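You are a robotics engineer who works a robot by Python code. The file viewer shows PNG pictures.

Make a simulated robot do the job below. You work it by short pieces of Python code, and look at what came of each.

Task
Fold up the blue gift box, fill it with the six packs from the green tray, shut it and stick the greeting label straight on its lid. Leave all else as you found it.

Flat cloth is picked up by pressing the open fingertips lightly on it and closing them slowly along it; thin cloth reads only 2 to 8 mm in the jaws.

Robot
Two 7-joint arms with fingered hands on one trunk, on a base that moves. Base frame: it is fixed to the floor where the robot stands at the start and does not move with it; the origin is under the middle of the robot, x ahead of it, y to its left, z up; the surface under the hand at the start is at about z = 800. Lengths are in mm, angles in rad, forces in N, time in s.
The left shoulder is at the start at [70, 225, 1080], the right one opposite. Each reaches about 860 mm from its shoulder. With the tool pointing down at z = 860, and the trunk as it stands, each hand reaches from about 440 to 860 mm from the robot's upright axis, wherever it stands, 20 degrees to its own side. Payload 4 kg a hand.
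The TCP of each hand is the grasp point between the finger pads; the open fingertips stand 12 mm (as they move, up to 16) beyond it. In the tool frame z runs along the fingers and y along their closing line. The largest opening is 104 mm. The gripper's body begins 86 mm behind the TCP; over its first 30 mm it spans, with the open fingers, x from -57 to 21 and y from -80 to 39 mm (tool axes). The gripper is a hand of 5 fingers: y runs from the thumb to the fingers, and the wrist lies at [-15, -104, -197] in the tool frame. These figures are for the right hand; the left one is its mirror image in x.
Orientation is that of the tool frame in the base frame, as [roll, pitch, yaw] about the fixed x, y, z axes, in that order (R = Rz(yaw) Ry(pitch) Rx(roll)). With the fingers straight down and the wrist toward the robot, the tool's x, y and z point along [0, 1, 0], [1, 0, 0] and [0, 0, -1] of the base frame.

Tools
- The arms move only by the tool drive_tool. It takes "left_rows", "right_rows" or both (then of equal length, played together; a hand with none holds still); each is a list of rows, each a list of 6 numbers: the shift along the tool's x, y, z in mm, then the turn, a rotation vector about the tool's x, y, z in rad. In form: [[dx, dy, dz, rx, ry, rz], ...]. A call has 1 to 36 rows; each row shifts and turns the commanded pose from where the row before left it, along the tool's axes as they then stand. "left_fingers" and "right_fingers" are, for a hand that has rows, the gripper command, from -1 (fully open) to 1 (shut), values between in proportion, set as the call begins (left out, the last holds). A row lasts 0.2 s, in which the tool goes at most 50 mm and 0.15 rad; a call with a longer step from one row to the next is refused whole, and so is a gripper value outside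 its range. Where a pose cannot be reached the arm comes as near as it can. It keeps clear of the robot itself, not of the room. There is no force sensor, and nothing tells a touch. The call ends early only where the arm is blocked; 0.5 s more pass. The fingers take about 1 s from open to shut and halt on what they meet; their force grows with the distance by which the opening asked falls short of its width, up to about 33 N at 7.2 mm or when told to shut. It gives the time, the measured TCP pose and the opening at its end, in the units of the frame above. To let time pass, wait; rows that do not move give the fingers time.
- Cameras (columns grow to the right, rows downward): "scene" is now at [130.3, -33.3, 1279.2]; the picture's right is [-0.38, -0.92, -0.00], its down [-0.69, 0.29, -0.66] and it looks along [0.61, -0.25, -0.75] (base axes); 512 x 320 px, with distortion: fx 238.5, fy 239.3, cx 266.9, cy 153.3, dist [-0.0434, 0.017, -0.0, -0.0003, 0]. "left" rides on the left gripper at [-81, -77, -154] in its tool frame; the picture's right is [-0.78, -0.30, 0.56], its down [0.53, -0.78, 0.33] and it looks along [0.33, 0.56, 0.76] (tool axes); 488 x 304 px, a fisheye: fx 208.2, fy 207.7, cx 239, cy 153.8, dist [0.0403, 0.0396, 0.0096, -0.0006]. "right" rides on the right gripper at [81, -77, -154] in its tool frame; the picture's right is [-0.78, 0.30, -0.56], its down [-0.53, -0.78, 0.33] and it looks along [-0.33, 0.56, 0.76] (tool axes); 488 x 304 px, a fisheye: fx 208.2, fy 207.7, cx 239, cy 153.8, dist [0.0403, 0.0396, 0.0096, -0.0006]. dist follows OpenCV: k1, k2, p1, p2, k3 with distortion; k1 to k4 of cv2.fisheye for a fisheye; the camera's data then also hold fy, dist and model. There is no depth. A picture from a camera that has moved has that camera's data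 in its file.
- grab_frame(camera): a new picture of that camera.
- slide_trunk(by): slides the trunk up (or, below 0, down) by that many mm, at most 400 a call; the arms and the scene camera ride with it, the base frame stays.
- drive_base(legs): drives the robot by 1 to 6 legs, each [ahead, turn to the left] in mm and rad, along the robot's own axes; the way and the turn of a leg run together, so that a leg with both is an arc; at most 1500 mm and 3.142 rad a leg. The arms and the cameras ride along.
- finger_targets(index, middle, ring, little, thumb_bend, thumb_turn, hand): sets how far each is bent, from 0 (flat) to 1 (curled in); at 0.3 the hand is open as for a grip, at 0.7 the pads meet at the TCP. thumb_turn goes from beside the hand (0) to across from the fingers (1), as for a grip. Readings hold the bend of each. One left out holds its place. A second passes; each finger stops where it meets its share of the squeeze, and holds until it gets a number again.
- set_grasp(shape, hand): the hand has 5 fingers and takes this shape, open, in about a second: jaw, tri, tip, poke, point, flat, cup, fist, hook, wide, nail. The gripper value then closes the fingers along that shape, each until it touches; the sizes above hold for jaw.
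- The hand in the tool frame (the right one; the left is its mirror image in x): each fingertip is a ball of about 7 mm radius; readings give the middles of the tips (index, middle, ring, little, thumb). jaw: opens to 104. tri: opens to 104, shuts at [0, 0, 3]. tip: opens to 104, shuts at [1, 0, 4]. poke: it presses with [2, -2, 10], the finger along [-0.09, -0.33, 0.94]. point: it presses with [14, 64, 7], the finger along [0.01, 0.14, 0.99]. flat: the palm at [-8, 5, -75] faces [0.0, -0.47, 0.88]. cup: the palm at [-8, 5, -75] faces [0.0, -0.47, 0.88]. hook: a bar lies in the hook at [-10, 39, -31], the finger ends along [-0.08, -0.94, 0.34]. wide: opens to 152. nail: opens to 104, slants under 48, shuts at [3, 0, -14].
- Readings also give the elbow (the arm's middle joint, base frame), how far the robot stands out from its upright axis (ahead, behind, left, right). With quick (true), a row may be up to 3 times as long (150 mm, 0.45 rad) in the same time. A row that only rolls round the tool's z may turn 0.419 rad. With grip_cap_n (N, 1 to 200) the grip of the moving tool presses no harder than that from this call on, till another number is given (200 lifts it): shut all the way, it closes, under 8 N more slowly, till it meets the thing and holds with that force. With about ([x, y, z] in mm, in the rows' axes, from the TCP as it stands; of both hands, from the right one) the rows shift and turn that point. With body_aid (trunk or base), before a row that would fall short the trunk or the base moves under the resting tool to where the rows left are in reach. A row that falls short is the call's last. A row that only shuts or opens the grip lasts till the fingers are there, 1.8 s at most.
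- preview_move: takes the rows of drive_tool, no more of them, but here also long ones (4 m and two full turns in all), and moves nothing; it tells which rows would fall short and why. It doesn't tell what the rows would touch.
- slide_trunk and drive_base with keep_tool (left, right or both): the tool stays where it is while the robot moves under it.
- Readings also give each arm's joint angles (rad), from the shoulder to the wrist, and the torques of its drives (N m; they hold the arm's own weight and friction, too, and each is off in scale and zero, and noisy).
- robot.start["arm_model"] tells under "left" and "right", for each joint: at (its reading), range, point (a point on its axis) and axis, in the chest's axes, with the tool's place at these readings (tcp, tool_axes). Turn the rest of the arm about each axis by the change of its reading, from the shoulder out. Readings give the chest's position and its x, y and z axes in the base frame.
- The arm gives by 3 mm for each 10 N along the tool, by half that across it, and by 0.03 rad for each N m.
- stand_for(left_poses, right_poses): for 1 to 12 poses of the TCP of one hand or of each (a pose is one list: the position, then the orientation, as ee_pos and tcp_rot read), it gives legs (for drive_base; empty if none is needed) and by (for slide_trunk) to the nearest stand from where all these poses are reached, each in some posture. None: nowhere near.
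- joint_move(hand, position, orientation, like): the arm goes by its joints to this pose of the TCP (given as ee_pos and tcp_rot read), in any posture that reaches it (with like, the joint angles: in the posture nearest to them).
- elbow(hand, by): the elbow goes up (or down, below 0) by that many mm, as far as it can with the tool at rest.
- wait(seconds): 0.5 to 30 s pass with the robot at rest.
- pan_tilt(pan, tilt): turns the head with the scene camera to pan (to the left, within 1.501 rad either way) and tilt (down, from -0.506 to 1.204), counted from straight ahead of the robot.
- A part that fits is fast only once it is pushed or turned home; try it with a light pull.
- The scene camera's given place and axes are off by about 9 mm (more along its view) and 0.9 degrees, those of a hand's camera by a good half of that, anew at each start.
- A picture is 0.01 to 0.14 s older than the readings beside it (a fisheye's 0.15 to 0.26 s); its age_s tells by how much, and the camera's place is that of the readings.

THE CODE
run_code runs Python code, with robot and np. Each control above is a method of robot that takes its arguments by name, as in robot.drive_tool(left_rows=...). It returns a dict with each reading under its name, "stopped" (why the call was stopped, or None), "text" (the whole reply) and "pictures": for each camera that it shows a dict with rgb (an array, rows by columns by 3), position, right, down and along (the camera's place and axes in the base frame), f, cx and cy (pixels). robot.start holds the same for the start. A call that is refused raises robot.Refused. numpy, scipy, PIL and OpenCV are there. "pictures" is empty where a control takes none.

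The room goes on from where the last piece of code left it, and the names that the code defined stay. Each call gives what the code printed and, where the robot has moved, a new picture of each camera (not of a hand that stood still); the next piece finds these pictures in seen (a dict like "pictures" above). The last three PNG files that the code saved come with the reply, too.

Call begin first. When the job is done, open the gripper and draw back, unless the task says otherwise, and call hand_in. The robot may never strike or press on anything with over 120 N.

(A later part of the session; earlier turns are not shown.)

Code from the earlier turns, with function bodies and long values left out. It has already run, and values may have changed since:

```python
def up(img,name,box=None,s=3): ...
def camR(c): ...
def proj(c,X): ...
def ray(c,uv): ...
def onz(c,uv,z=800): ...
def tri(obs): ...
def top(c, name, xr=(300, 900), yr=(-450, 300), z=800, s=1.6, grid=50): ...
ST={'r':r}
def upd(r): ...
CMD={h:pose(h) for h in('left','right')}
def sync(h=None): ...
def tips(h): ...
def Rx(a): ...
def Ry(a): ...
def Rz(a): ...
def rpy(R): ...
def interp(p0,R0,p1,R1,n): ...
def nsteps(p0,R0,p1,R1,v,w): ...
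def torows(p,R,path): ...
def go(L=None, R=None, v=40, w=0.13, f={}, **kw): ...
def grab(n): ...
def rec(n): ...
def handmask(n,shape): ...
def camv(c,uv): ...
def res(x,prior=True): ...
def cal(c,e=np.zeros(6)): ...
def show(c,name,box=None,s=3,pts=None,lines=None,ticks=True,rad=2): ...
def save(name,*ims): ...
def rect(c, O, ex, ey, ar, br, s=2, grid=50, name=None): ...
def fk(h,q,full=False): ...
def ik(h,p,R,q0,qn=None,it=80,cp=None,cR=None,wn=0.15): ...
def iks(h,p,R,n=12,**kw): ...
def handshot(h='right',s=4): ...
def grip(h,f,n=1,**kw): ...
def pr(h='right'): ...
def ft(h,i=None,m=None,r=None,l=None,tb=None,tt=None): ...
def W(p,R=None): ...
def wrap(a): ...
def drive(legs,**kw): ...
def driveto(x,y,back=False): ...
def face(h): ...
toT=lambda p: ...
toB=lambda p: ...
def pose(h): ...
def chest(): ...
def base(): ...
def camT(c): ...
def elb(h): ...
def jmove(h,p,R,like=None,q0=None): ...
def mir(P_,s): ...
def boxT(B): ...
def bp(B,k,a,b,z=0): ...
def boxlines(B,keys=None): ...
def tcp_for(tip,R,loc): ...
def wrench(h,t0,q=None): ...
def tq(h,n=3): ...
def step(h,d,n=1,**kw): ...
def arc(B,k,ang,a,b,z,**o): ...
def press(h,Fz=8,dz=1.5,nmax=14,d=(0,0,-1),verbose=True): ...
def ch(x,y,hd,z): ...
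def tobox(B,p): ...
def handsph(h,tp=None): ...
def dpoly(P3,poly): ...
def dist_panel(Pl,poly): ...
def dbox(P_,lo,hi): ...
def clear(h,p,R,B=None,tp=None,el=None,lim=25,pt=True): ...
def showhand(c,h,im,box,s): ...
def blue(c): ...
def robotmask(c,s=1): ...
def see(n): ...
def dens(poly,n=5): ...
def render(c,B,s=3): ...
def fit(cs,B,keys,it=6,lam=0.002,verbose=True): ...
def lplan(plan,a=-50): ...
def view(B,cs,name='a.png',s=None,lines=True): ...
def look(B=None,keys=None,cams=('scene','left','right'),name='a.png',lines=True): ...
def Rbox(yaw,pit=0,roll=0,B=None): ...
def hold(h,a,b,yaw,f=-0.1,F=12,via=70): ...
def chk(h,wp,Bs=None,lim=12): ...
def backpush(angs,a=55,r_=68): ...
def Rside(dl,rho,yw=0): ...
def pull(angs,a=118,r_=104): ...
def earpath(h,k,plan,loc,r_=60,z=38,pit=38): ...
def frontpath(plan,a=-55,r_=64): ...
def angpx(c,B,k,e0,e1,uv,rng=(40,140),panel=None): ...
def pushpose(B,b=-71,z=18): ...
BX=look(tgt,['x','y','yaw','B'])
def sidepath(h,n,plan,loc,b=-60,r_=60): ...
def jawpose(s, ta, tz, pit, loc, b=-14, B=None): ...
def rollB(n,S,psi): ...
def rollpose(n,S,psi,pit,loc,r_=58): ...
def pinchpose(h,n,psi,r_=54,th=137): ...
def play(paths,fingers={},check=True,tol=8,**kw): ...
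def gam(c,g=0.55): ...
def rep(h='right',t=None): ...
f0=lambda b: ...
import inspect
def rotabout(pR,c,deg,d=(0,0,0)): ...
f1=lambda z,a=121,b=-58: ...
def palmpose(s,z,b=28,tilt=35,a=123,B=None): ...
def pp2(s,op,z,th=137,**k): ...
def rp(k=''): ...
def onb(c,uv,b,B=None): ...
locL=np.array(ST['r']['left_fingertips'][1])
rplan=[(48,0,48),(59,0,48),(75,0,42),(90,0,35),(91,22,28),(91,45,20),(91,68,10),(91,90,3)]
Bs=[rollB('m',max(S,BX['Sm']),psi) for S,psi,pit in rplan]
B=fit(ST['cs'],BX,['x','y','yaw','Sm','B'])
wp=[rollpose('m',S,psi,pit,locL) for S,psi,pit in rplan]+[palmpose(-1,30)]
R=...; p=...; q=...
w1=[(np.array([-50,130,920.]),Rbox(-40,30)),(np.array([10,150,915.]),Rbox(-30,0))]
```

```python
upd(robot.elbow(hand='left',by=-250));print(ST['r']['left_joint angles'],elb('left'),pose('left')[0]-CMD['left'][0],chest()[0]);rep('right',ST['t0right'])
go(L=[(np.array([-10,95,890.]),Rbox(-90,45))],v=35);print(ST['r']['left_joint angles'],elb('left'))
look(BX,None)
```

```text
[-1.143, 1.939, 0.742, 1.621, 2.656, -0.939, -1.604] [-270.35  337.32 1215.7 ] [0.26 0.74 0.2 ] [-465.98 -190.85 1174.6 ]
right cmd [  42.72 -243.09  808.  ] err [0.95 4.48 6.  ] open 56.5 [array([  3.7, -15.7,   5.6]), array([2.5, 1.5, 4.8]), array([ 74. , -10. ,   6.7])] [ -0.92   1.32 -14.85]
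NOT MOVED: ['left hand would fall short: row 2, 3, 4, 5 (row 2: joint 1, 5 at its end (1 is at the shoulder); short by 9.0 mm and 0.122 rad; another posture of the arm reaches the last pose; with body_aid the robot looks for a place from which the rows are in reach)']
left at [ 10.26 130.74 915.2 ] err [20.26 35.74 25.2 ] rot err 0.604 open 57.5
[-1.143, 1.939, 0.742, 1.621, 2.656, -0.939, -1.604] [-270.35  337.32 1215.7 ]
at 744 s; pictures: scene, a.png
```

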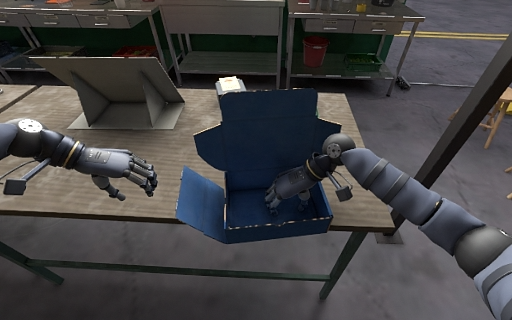

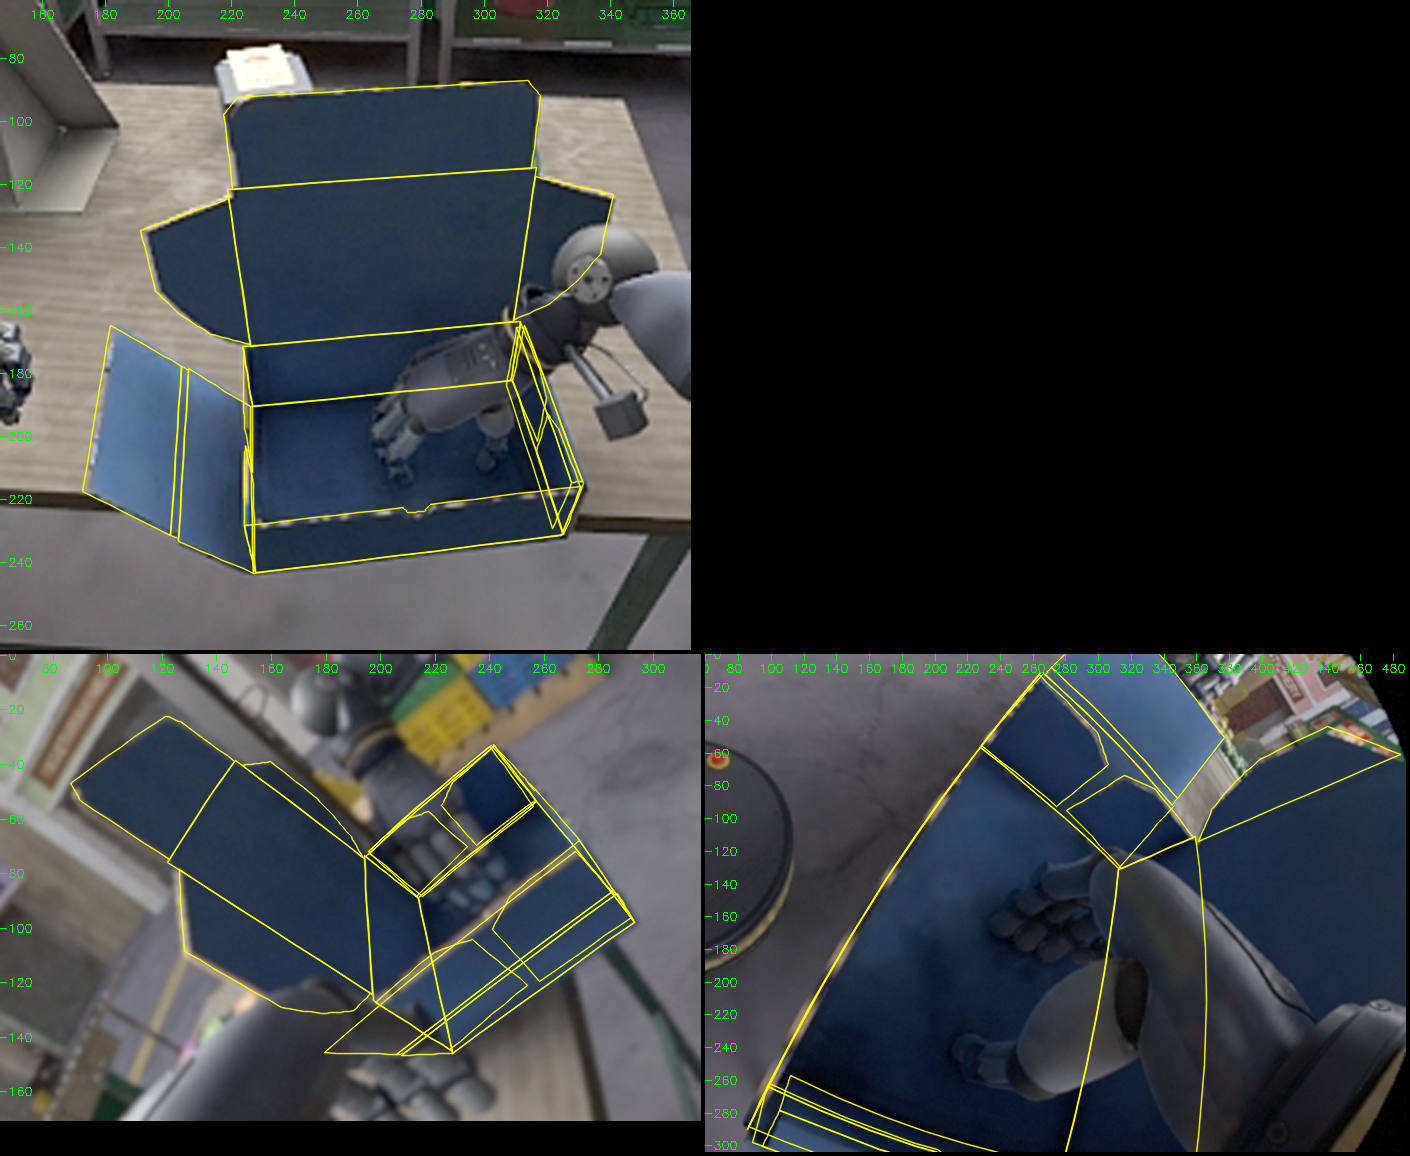

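```python
go(L=[(np.array([0,190,1000.]),Rbox(-80,8))],v=35)
p=np.array([-10,200,1000.]);R=Rbox(-85,15)
q,e,el,m=ik('left',p,R,[0.3,1.0,-0.1,1.5,2.1,-1.4,-1.3],qn=[0.4,0.9,-0.2,1.5,2.1,-1.4,-1.3]);print(q,e,el,m)
q0=np.array(ST['r']['left_joint angles']);cp,cR=chest()
print([ (cp+cR@fk('left',q0+(q-q0)*s)[0]).round() for s in np.linspace(0,1,6)])
```

```text
left at [  0.19 189.63 999.3 ] err [ 0.19 -0.37 -0.7 ] rot err 0.004 open 57.5
[ 0.45  1.22 -0.16  1.56  2.09 -1.54 -1.16] 2.9427299048676423e-13 [-330.41  345.15 1078.8 ] 0.46651909059159147
[array([ -1., 191., 999.]), array([ -17.,  229., 1008.]), array([ -30.,  247., 1007.]), array([ -33.,  247., 1001.]), array([-26., 229., 997.]), array([ -10.,  200., 1000.])]
at 745 s; pictures: scene, left
```

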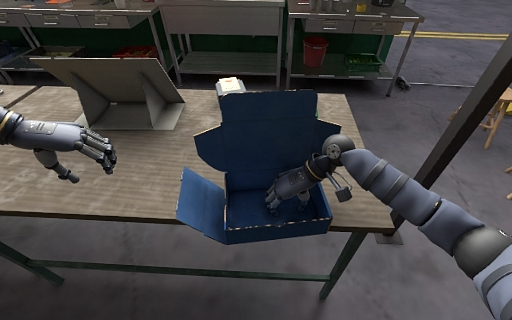

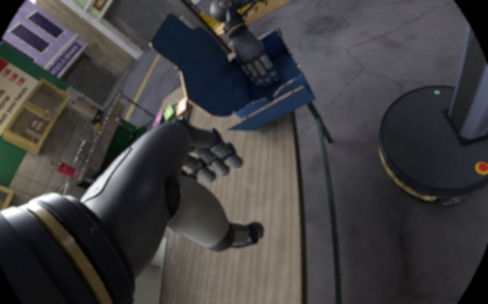

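```python
cr=CMD['right'];jmove('left',p,R,like=q);CMD['right']=cr;rep('right',ST['t0right'])
upd(robot.elbow(hand='left',by=-100));sync('left');print(ST['r']['left_joint angles'],elb('left'))
rplan=[(44,0,48),(59,0,48),(75,0,42),(90,0,35),(91,22,28),(91,45,20),(91,68,10),(91,90,3)]
wp=[rollpose('m',S,psi,pit,locL) for S,psi,pit in rplan];Bs=[rollB('m',max(S,BX['Sm']),psi) for S,psi,pit in rplan]
go(L=[(wp[0][0]+[-5,60,5],wp[0][1]),wp[0]],v=25);print(ST['r']['left_joint angles'],elb('left'))
look(BX,None)
```

```text
left [ -9.56 199.25 999.1 ] [0.447, 1.216, -0.152, 1.564, 2.091, -1.543, -1.155] [-325.49  345.93 1078.7 ]
right cmd [  42.72 -243.09  808.  ] err [1.49 4.76 5.9 ] open 56.5 [array([  3.1, -14.9,   6.5]), array([2.2, 2.2, 5. ]), array([75.3, -9.2,  7.6])] [ -2.05   0.49 -14.48]
[0.496, 0.778, 0.284, 1.564, 1.665, -1.986, -1.021] [-273.09  271.86  980.3 ]
left at [ -6.22  60.64 872.9 ] err [ 0.74 -0.02  0.37] rot err 0.003 open 57.5
[0.188, 0.517, 0.166, 1.443, 1.965, -1.646, -1.419] [-325.35  199.5   895.4 ]
at 752 s; pictures: scene, left, a.png
```

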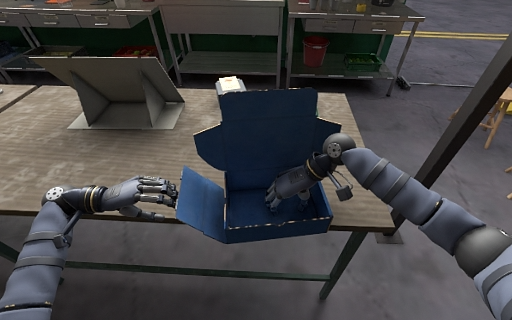

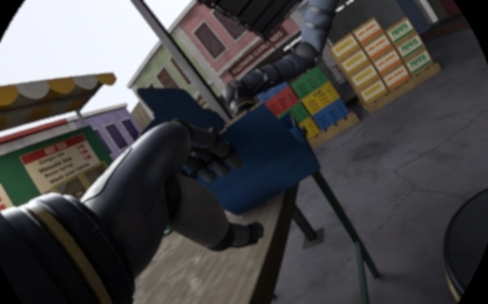

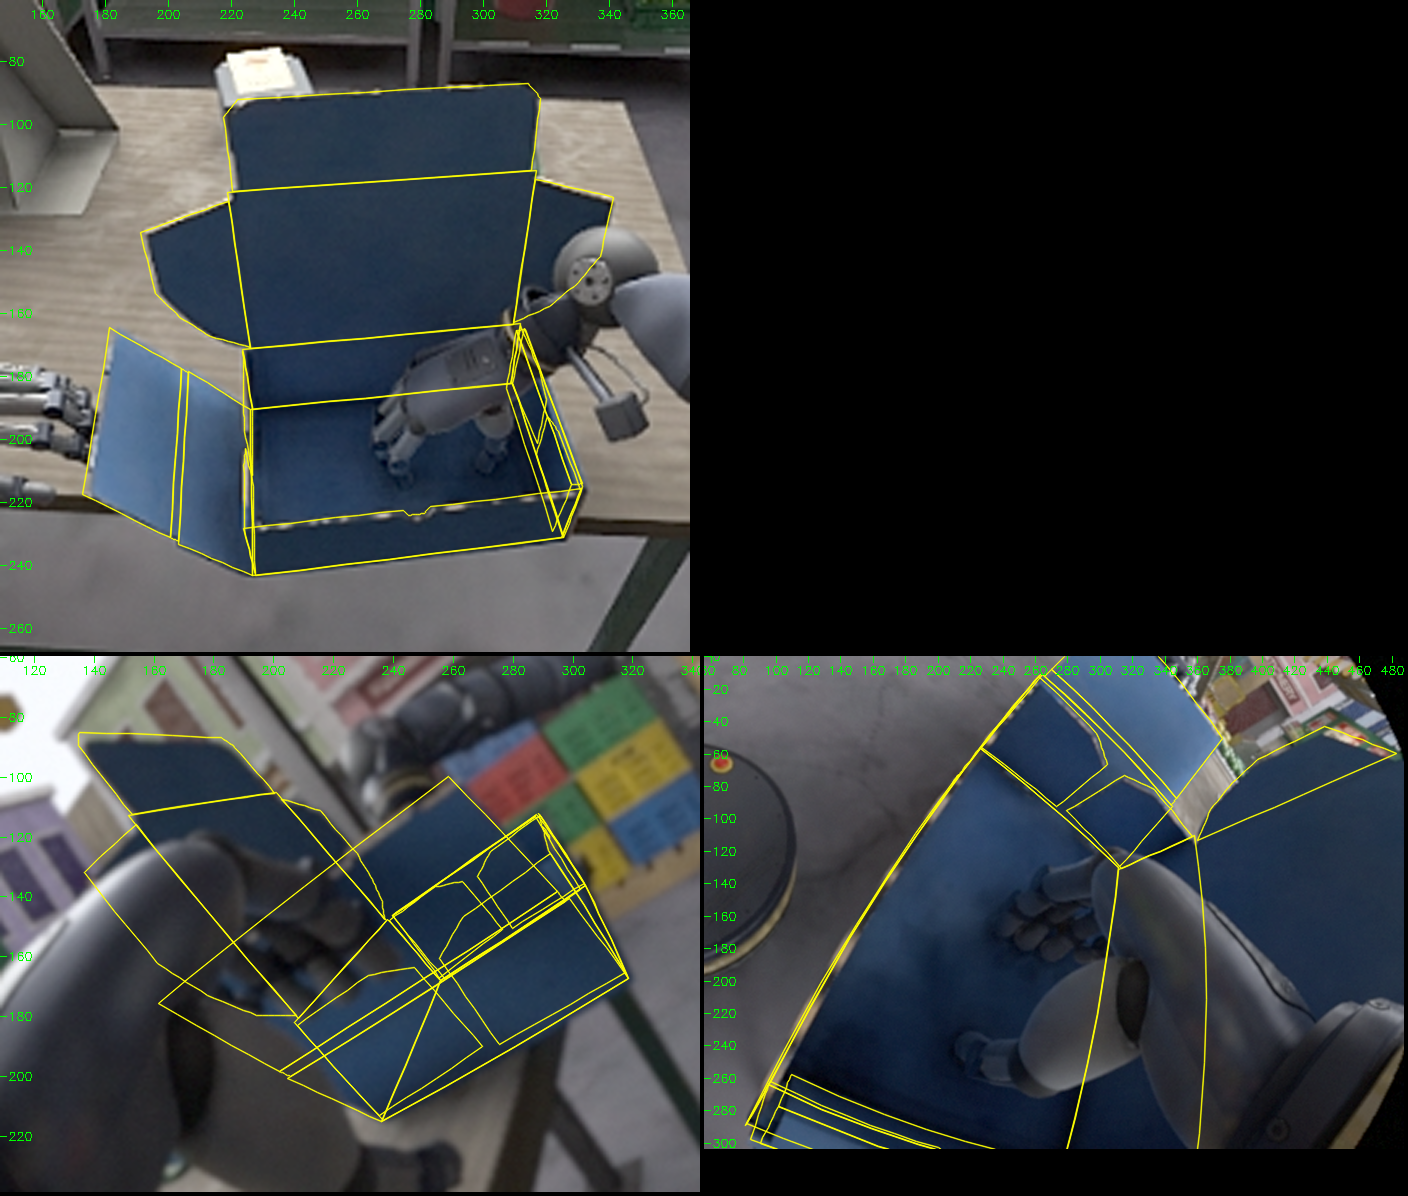

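```python
ok=go(L=wp[1:6],v=14,w=0.07);rep('right',ST['t0right'])
BX.update(rollB('m',90,45));look(BX,None)
```

```text
left at [ 13.67 -76.95 930.6 ] err [-1.03  2.38  2.39] rot err 0.006 open 56.1
right cmd [  42.72 -243.09  808.  ] err [1.19 5.71 6.9 ] open 58.0 [array([  0.7, -15.6,   7.1]), array([2.1, 0.6, 7.3]), array([74.4, -9.2,  7.2])] [ -2.5   -0.1  -15.16]
at 755 s; pictures: scene, left, a.png
```

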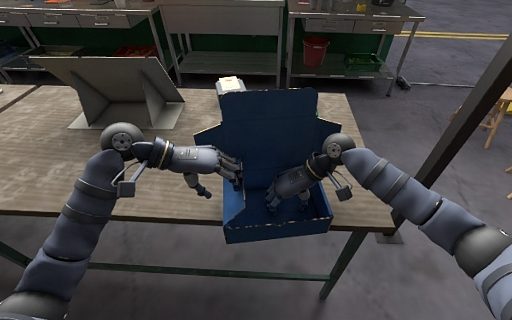

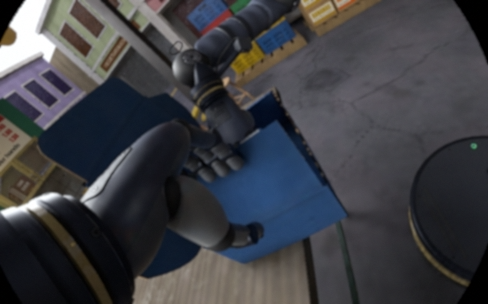

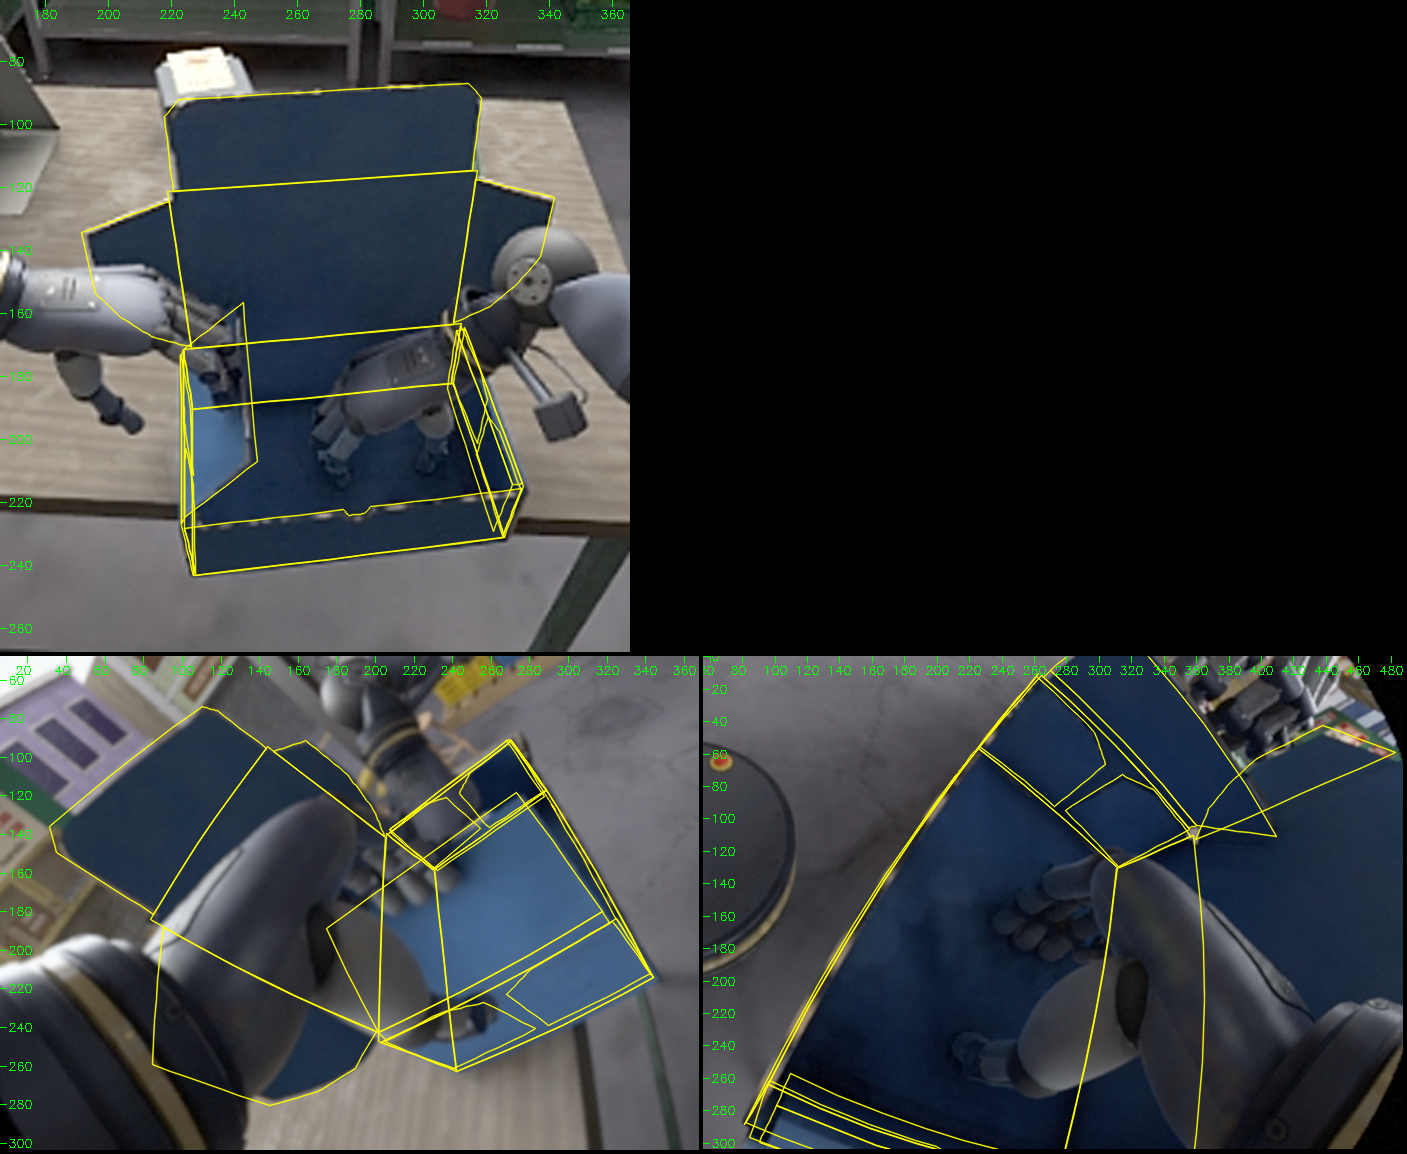

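```python
def hh(pl,pr_):
    o=[]
    for h,(p,R) in(('left',pl),('right',pr_)):
        S_=handsph(h,None);o.append(([x[0] for x in S_],p+np.array([x[1] for x in S_])@R.T,np.array([x[2] for x in S_])))
    D=np.linalg.norm(o[0][1][:,None]-o[1][1][None],axis=2)-o[0][2][:,None]-o[1][2][None];i,j=np.unravel_index(D.argmin(),D.shape)
    return round(D.min()),o[0][0][i],o[1][0][j]
for w_ in wp[6:]+[pinchpose('left','m',ps)[0] for ps in(100,120,140)]: print(hh(w_,pose('right')))
ok=go(L=wp[6:],v=12,w=0.07);rep('right',ST['t0right']);rep('left')
BX.update(rollB('m',90,90));look(BX,None)
for ps in(90,100,110,120,130,140): print(ps,tobox(BX,pinchpose('left','m',ps)[0][0]),pinchpose('left','m',ps)[1])
print(tobox(BX,CMD['left'][0]))
```

```text
(55, 'mid', 'mid')
(36, 'mid', 'mid')
(34, 'mid', 'mid')
(27, 'mid', 'mid')
(25, 'mid', 'mid')
left at [  17.71 -103.05  899.9 ] err [-0.82  0.99  1.18] rot err 0.004 open 58.3
right cmd [  42.72 -243.09  808.  ] err [1.06 5.15 7.1 ] open 57.3 [array([  3.5, -15.9,   6.8]), array([2.3, 2.1, 7.5]), array([73.1, -9.4,  8.2])] [ -1.11   0.79 -15.5 ]
left cmd [  18.53 -104.03  898.72] err [-0.82  0.99  1.18] open 58.3 [array([-62.1, -20.2,  93.7]), array([-62.8,  -3.6,  93.7]), array([-135.5,  -15.3,   91.1])] 
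90 [-102.17  -14.     97.66] -0.041477966336391336
100 [-101.48  -14.     87.61] -0.06816261508231536
110 [-101.64  -14.     77.52] -0.061861909807839455
120 [-102.65  -14.     67.66] -0.022953366050676438
130 [-104.48  -14.     58.33] 0.047216570738780606
140 [-107.06  -14.     49.8 ] 0.14637468614326687
[-98.28 -14.1   94.72]
at 756 s; pictures: scene, left, a.png
```

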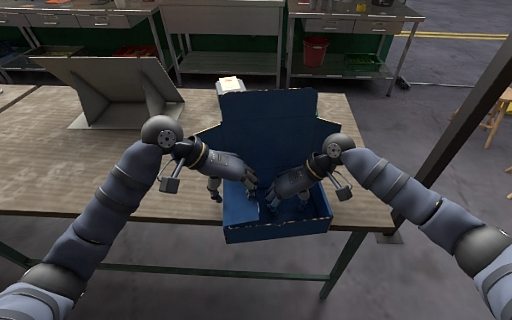

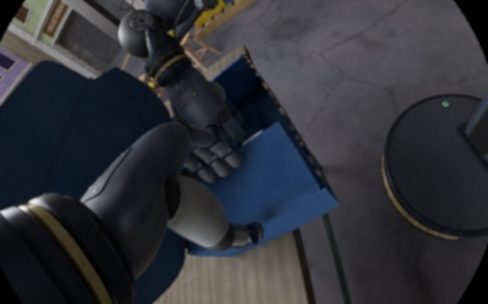

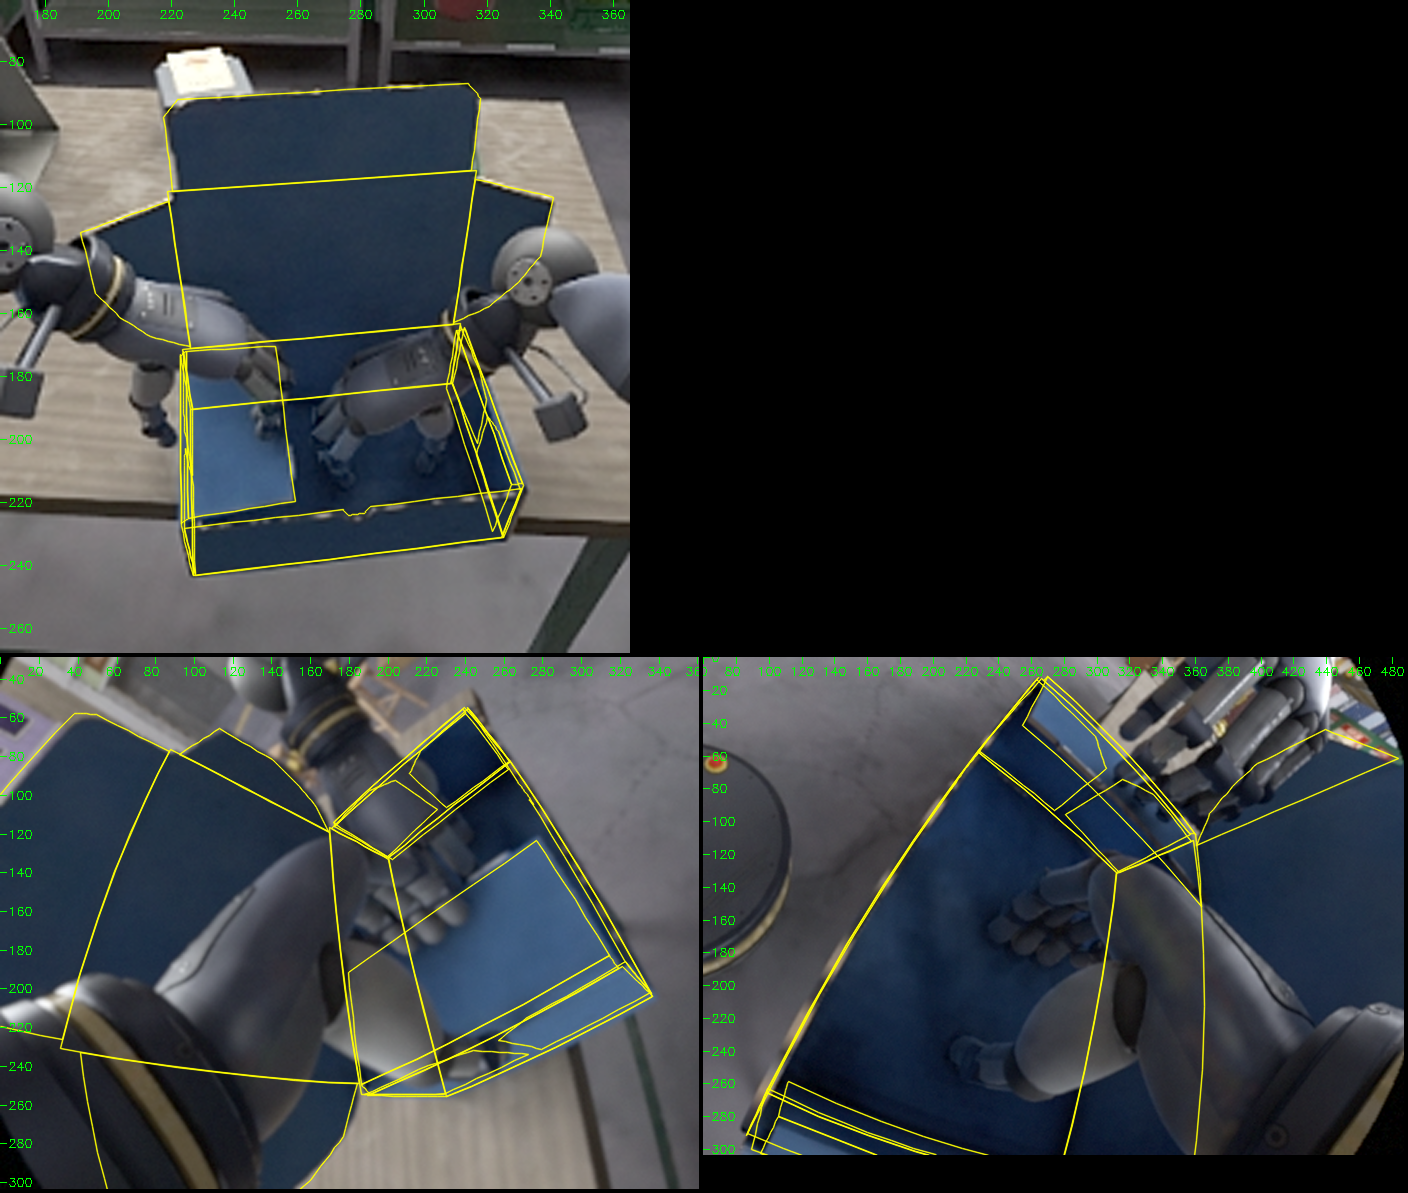

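```python
tl=tq('left',2);ST['t0left']=tl
for psi,th in ((92,141),(104,141),(116,140),(128,139),(138,138),(148,138)):
    (p,R),f=pinchpose('left','m',psi,r_=56,th=th)
    ok=go(L=[(p,R)],f={'left':f},v=8,grip_cap_n=12,tol=6)
    print(psi,'want open',round(52*(1-f),1));rep('left',tl)
    if not ok: break
BX.update(rollB('m',90,148));look(BX,None,lines=False)
```

```text
left at [ 17.29 -97.72 900.4 ] err [-0.63  1.66  0.8 ] rot err 0.003 open 61.3
92 want open 60.6
left cmd [ 17.91 -99.39 899.6 ] err [-0.63  1.66  0.8 ] open 61.3 [array([-67.8, -20.6,  91.9]), array([-66.7,  -3. ,  91.5]), array([-143.1,  -13. ,   93.8])] [0.63 0.89 0.09]
left at [ 17.23 -99.21 889.1 ] err [-0.76  0.67  2.02] rot err 0.006 open 61.8
104 want open 61.6
left cmd [ 17.99 -99.88 887.08] err [-0.76  0.67  2.02] open 61.8 [array([-64.8, -20. ,  81.5]), array([-65.3,  -3.9,  81.9]), array([-141.2,  -14.7,   82.2])] [ 0.51 -0.04 -0.91]
left at [ 18.19 -98.59 878.6 ] err [0.24 1.01 3.92] rot err 0.004 open 58.4
116 want open 59.0
left cmd [ 17.95 -99.6  874.68] err [0.24 1.01 3.92] open 58.4 [array([-67.7, -19.3,  71.3]), array([-66.7,  -2.4,  71.4]), array([-141.2,  -13. ,   71.5])] [-0.11  0.78  0.29]
left at [ 17.96 -97.2  865.6 ] err [0.25 0.91 2.69] rot err 0.005 open 54.8
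128 want open 54.0
left cmd [ 17.71 -98.11 862.91] err [0.25 0.91 2.69] open 54.8 [array([-70. , -19. ,  57.6]), array([-72.1,  -2.4,  59.7]), array([-141.4,  -13.5,   58.3])] [ 0.1   0.52 -0.41]
left at [ 15.77 -95.9  857.7 ] err [-1.63  0.18  3.76] rot err 0.006 open 44.5
138 want open 47.9
left cmd [ 17.4  -96.08 853.94] err [-1.63  0.18  3.76] open 44.5 [array([-77.2, -21.2,  49.2]), array([-76.4,  -4.7,  50. ]), array([-135.5,  -16. ,   50.8])] [-1.14 -1.24 -3.25]
left at [ 15.71 -91.72 849.1 ] err [-1.19  1.13  3.09] rot err 0.003 open 39.2
148 want open 41.3
left cmd [ 16.9  -92.85 846.01] err [-1.19  1.13  3.09] open 39.2 [array([-86. , -20.2,  42.5]), array([-85.2,  -3.7,  41. ]), array([-135.9,  -15.7,   43.3])] [-1.03 -0.36 -2.31]
at 762 s; pictures: scene, left, a.png
```

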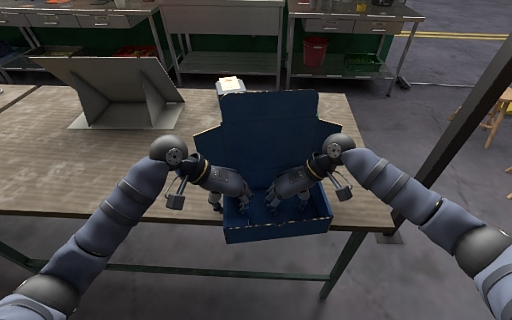

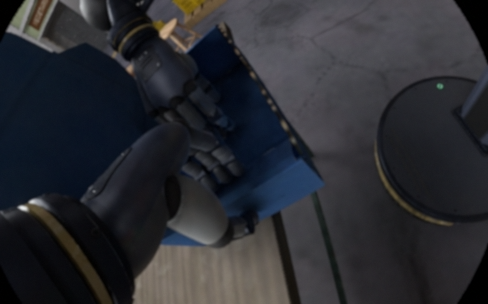

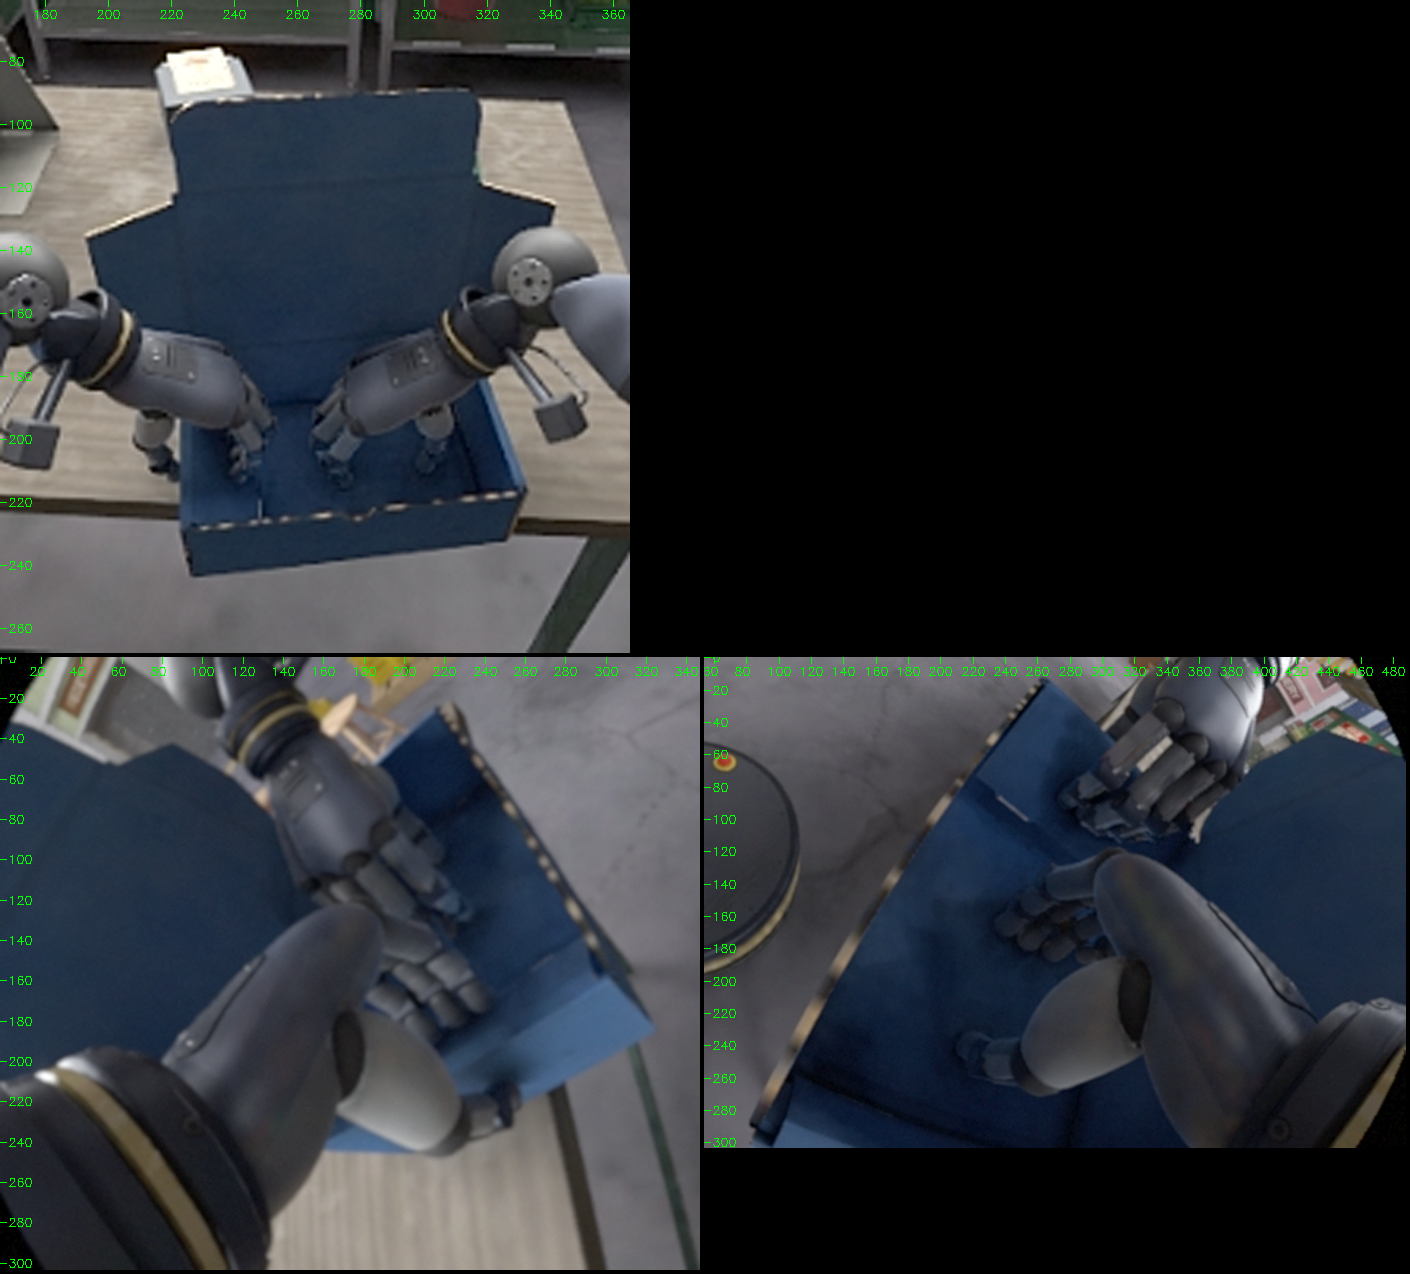

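```python
wp=[palmpose(-1,41,b=0,tilt=12,a=111),palmpose(-1,40,b=14,tilt=24,a=111),palmpose(-1,38,b=28,tilt=35,a=111)]
print([hh(w_,pose('right')) for w_ in wp])
ok=go(L=wp,v=10,w=0.06,tol=7);rep('left',tl)
tl=tq('left',2)
for op,z in((32,36),(24,33),(16,31)):
    (p,R),f=pp2(-1,op,z,th=136);ok=go(L=[(p,R)],f={'left':f},v=10,grip_cap_n=12,tol=7);rep('left',tl)
    if not ok: break
look(BX,None,lines=False)
show(gam(ST['cs'][1]),'l.png',(190,30,290,130),s=8)
```

```text
[(35, 'mid', 'mid'), (35, 'mid', 'mid'), (35, 'mid', 'mid')]
left at [ 56.41 -83.81 844.3 ] err [-1.77  1.21  2.3 ] rot err 0.005 open 42.2
left cmd [ 58.19 -85.02 842.  ] err [-1.77  1.21  2.3 ] open 42.2 [array([-85.4,  23.4,  33.8]), array([-84.4,  38.3,  43.2]), array([-140.1,   28.6,   37.6])] [ 1.54  1.23 -1.57]
left at [ 56.74 -83.19 845.1 ] err [-1.22  0.35  5.1 ] rot err 0.005 open 36.5
left cmd [ 57.96 -83.54 840.  ] err [-1.22  0.35  5.1 ] open 36.5 [array([-85.9,  24.1,  34.2]), array([-86.8,  37. ,  44.1]), array([-138. ,   28.2,   38.6])] [ 1.36 -0.79 -2.78]
left at [ 56.52 -79.17 838.8 ] err [-0.83  0.42  1.8 ] rot err 0.005 open 30.7
left cmd [ 57.35 -79.59 837.  ] err [-0.83  0.42  1.8 ] open 30.7 [array([-94. ,  24.9,  27.6]), array([-95.2,  38.9,  38. ]), array([-135.5,   28.1,   32.4])] [-0.51  0.39 -1.66]
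left at [ 56.85 -76.23 836.5 ] err [ 0.12 -0.6   1.5 ] rot err 0.008 open 25.6
left cmd [ 56.74 -75.63 835.  ] err [ 0.12 -0.6   1.5 ] open 25.6 [array([-99.4,  24.8,  26.1]), array([-101.4,   39.3,   35.3]), array([-135.8,   28.9,   31.1])] [-0.34  2.2   0.33]
at 768 s; pictures: scene, left, a.png, l.png
```

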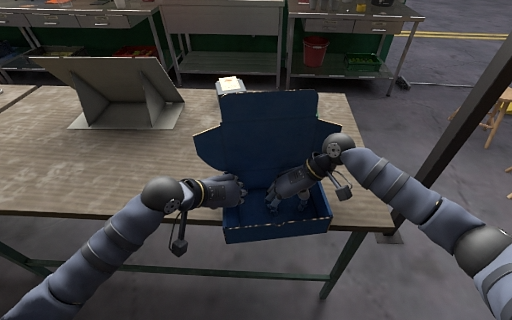

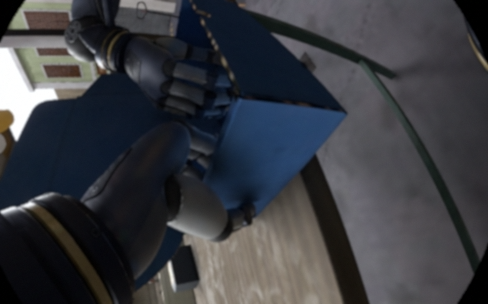

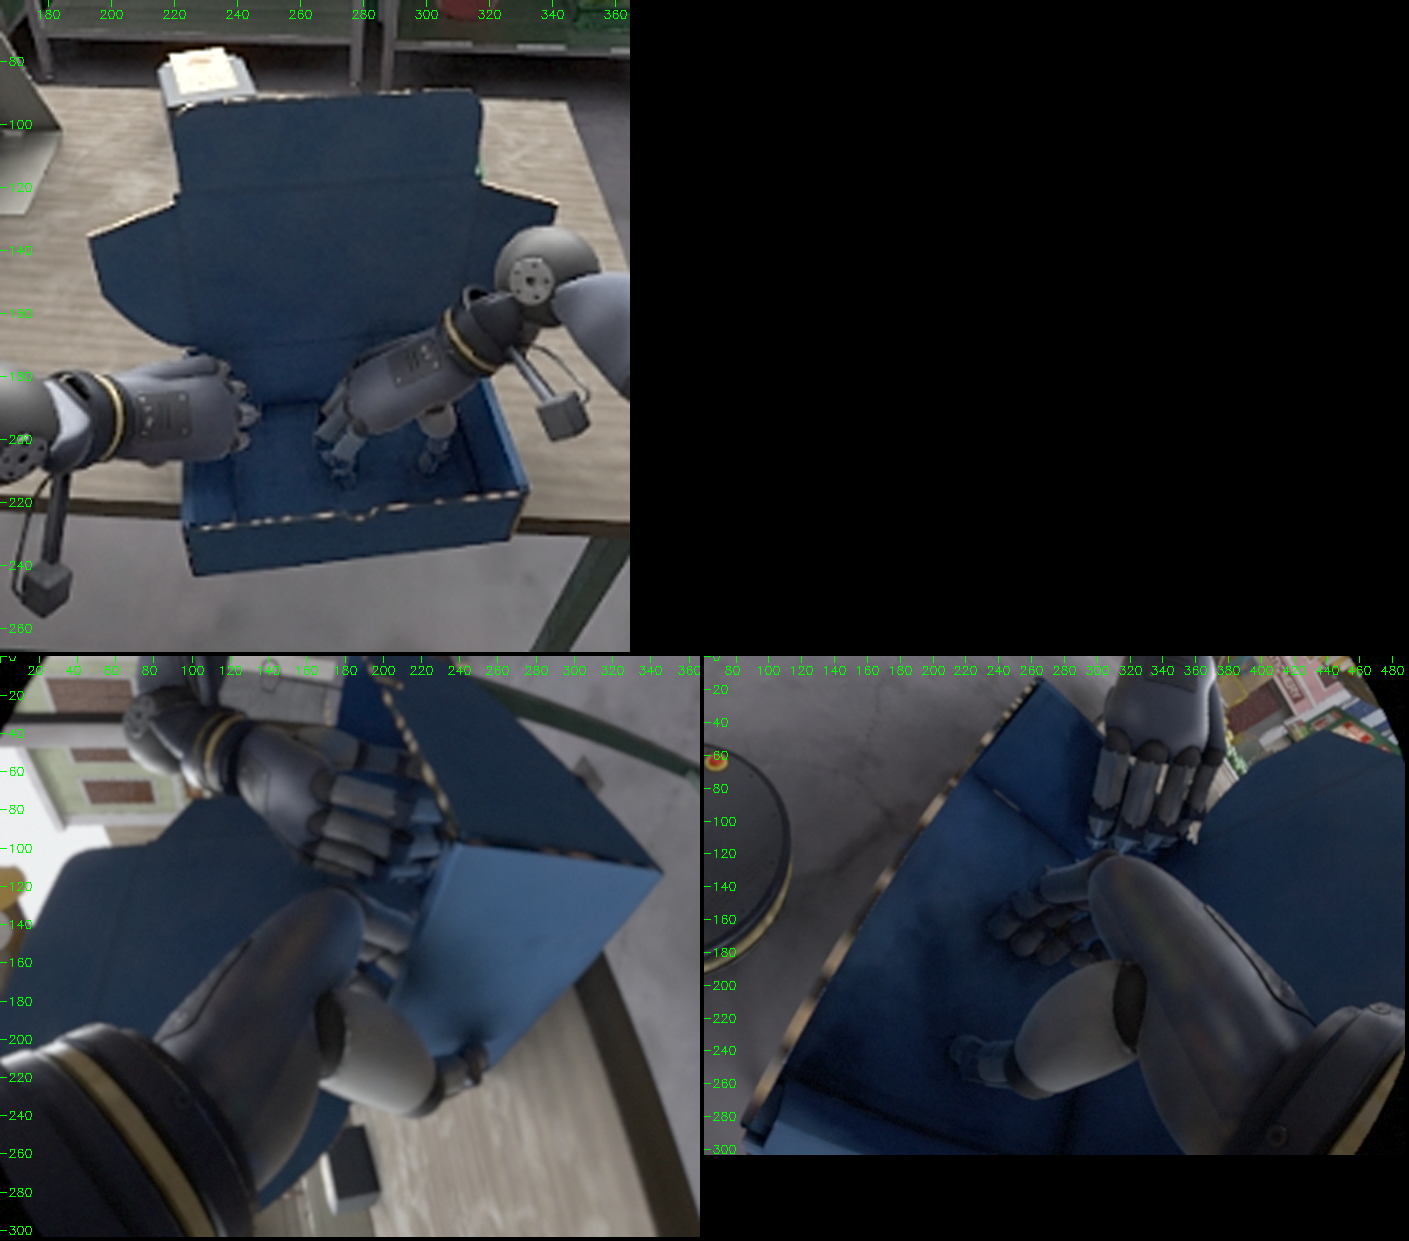

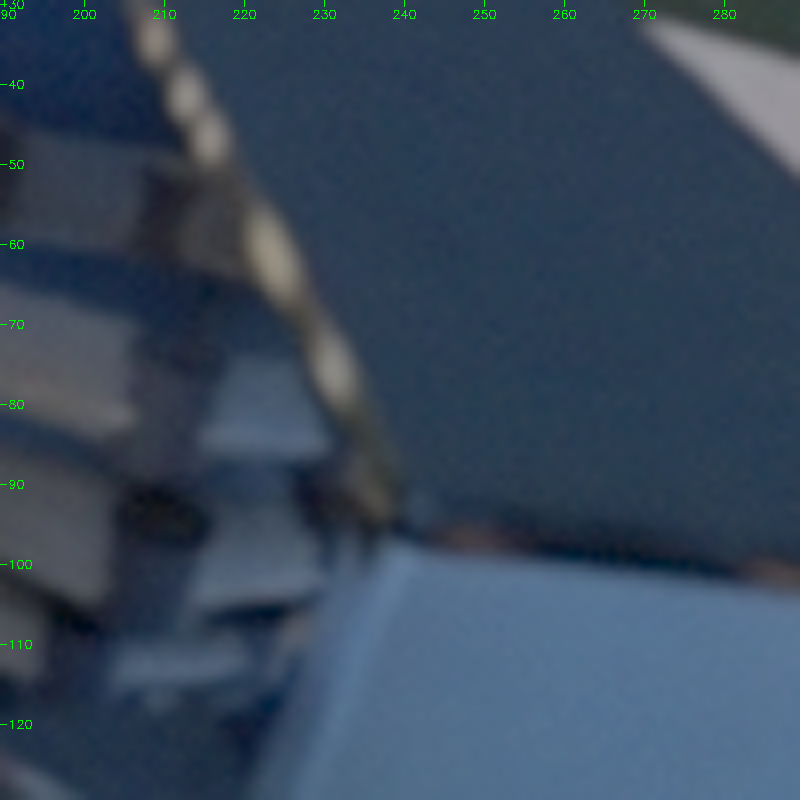

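```python
ims=[]
for cap,op in((18,16),(25,12),(32,10)):
    (p,R),f=pp2(-1,op,30,th=136);go(L=[(p,R)],f={'left':1},v=10,grip_cap_n=cap,tol=7);grip('left',1,3);rep('left',tl)
    ims.append(show(gam(see('right')),None,(215,30,335,130),s=5))
save('r.png',*ims)
show(gam(see('left')),'l.png',(190,50,290,150),s=8)
```

```text
left at [ 56.67 -75.98 837.1 ] err [-0.07 -0.34  3.1 ] rot err 0.008 open 22.5
left cmd [ 56.74 -75.63 834.  ] err [-0.13 -0.47  3.1 ] open 22.3 [array([-101. ,   25. ,   26.6]), array([-103.1,   38.7,   37.4]), array([-135.1,   29.3,   30.3])] [-0.47  2.55 -1.39]
left at [ 56.8  -75.72 837.4 ] err [ 0.37 -2.07  3.4 ] rot err 0.011 open 19.8
left cmd [ 56.43 -73.66 834.  ] err [ 0.44 -1.94  3.4 ] open 19.4 [array([-101.4,   24. ,   26.7]), array([-103.6,   39.1,   37.8]), array([-134.7,   29.4,   30.9])] [-3.19  4.71 -1.68]
left at [ 55.96 -72.74 836.9 ] err [-0.31 -0.07  2.9 ] rot err 0.009 open 15.0
left cmd [ 56.28 -72.67 834.  ] err [-0.51  1.23  2.1 ] open 10.6 [array([-115.1,   23.6,   26.2]), array([-114. ,   37. ,   36.5]), array([-132.1,   28.7,   31.3])] [-1.75 -0.41  0.03]
at 774 s; pictures: scene, left, r.png, l.png
```

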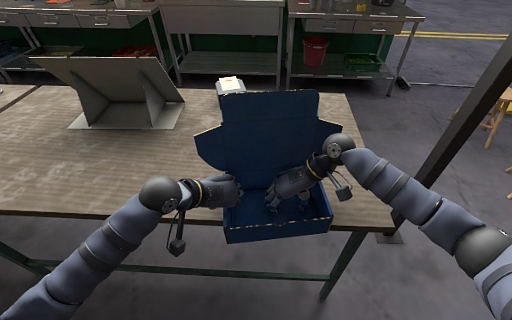

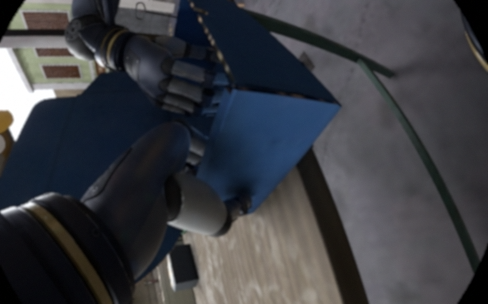

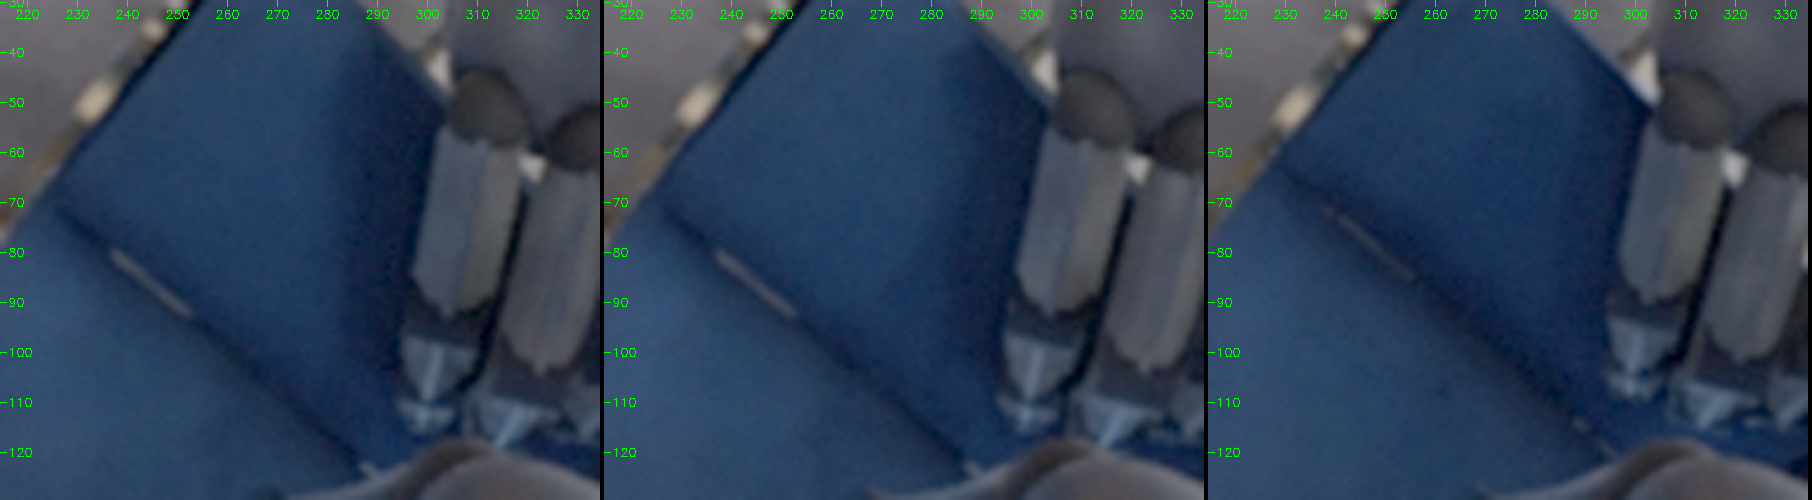

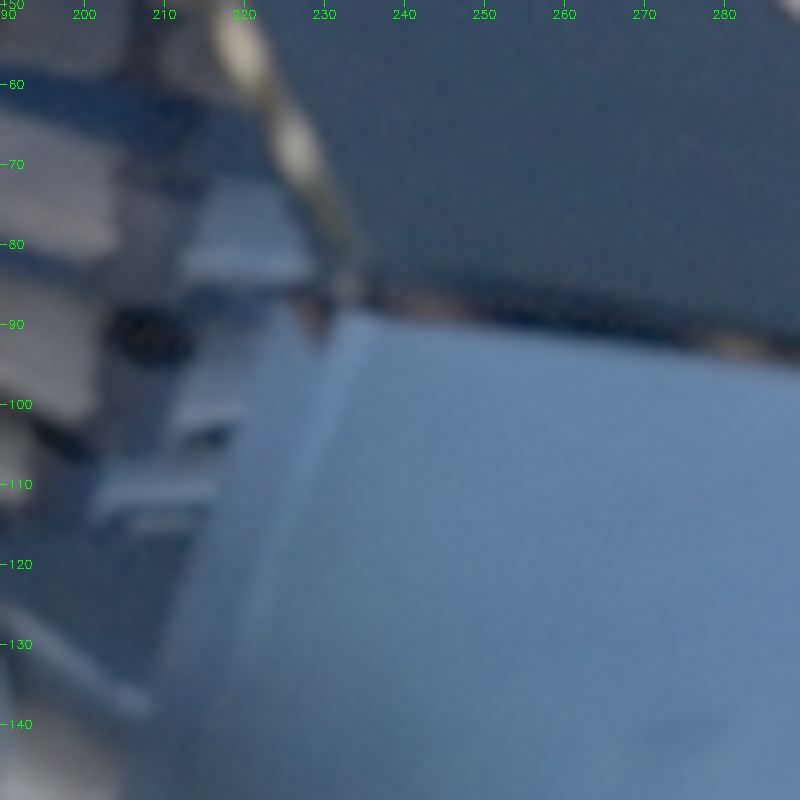

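```python
ims=[]
grip('left',1,3,grip_cap_n=33);rep('left',tl);ims.append(show(gam(see('right')),None,(215,30,335,130),s=5))
grip('left',0.68,3,grip_cap_n=12);grip('left',0.3,4);rep('left',tl);ims.append(show(gam(see('right')),None,(215,30,335,130),s=5))
save('r.png',*ims)
show(gam(see('left')),'l.png',(190,50,290,150),s=8)
```

```text
left cmd [ 56.28 -72.67 834.  ] err [-0.42  1.26  2.1 ] open 10.5 [array([-115.1,   23.7,   26.2]), array([-114. ,   37.1,   36.5]), array([-132.1,   28.8,   31.3])] [-0.78 -1.19 -0.98]
left cmd [ 56.28 -72.67 834.  ] err [-0.12  2.3   2.3 ] open 34.3 [array([-100.6,   26. ,   26.1]), array([-101. ,   39.5,   36. ]), array([-152.1,   30.1,   29.9])] [-2.27 -0.64  3.08]
at 777 s; pictures: scene, left, r.png, l.png
```

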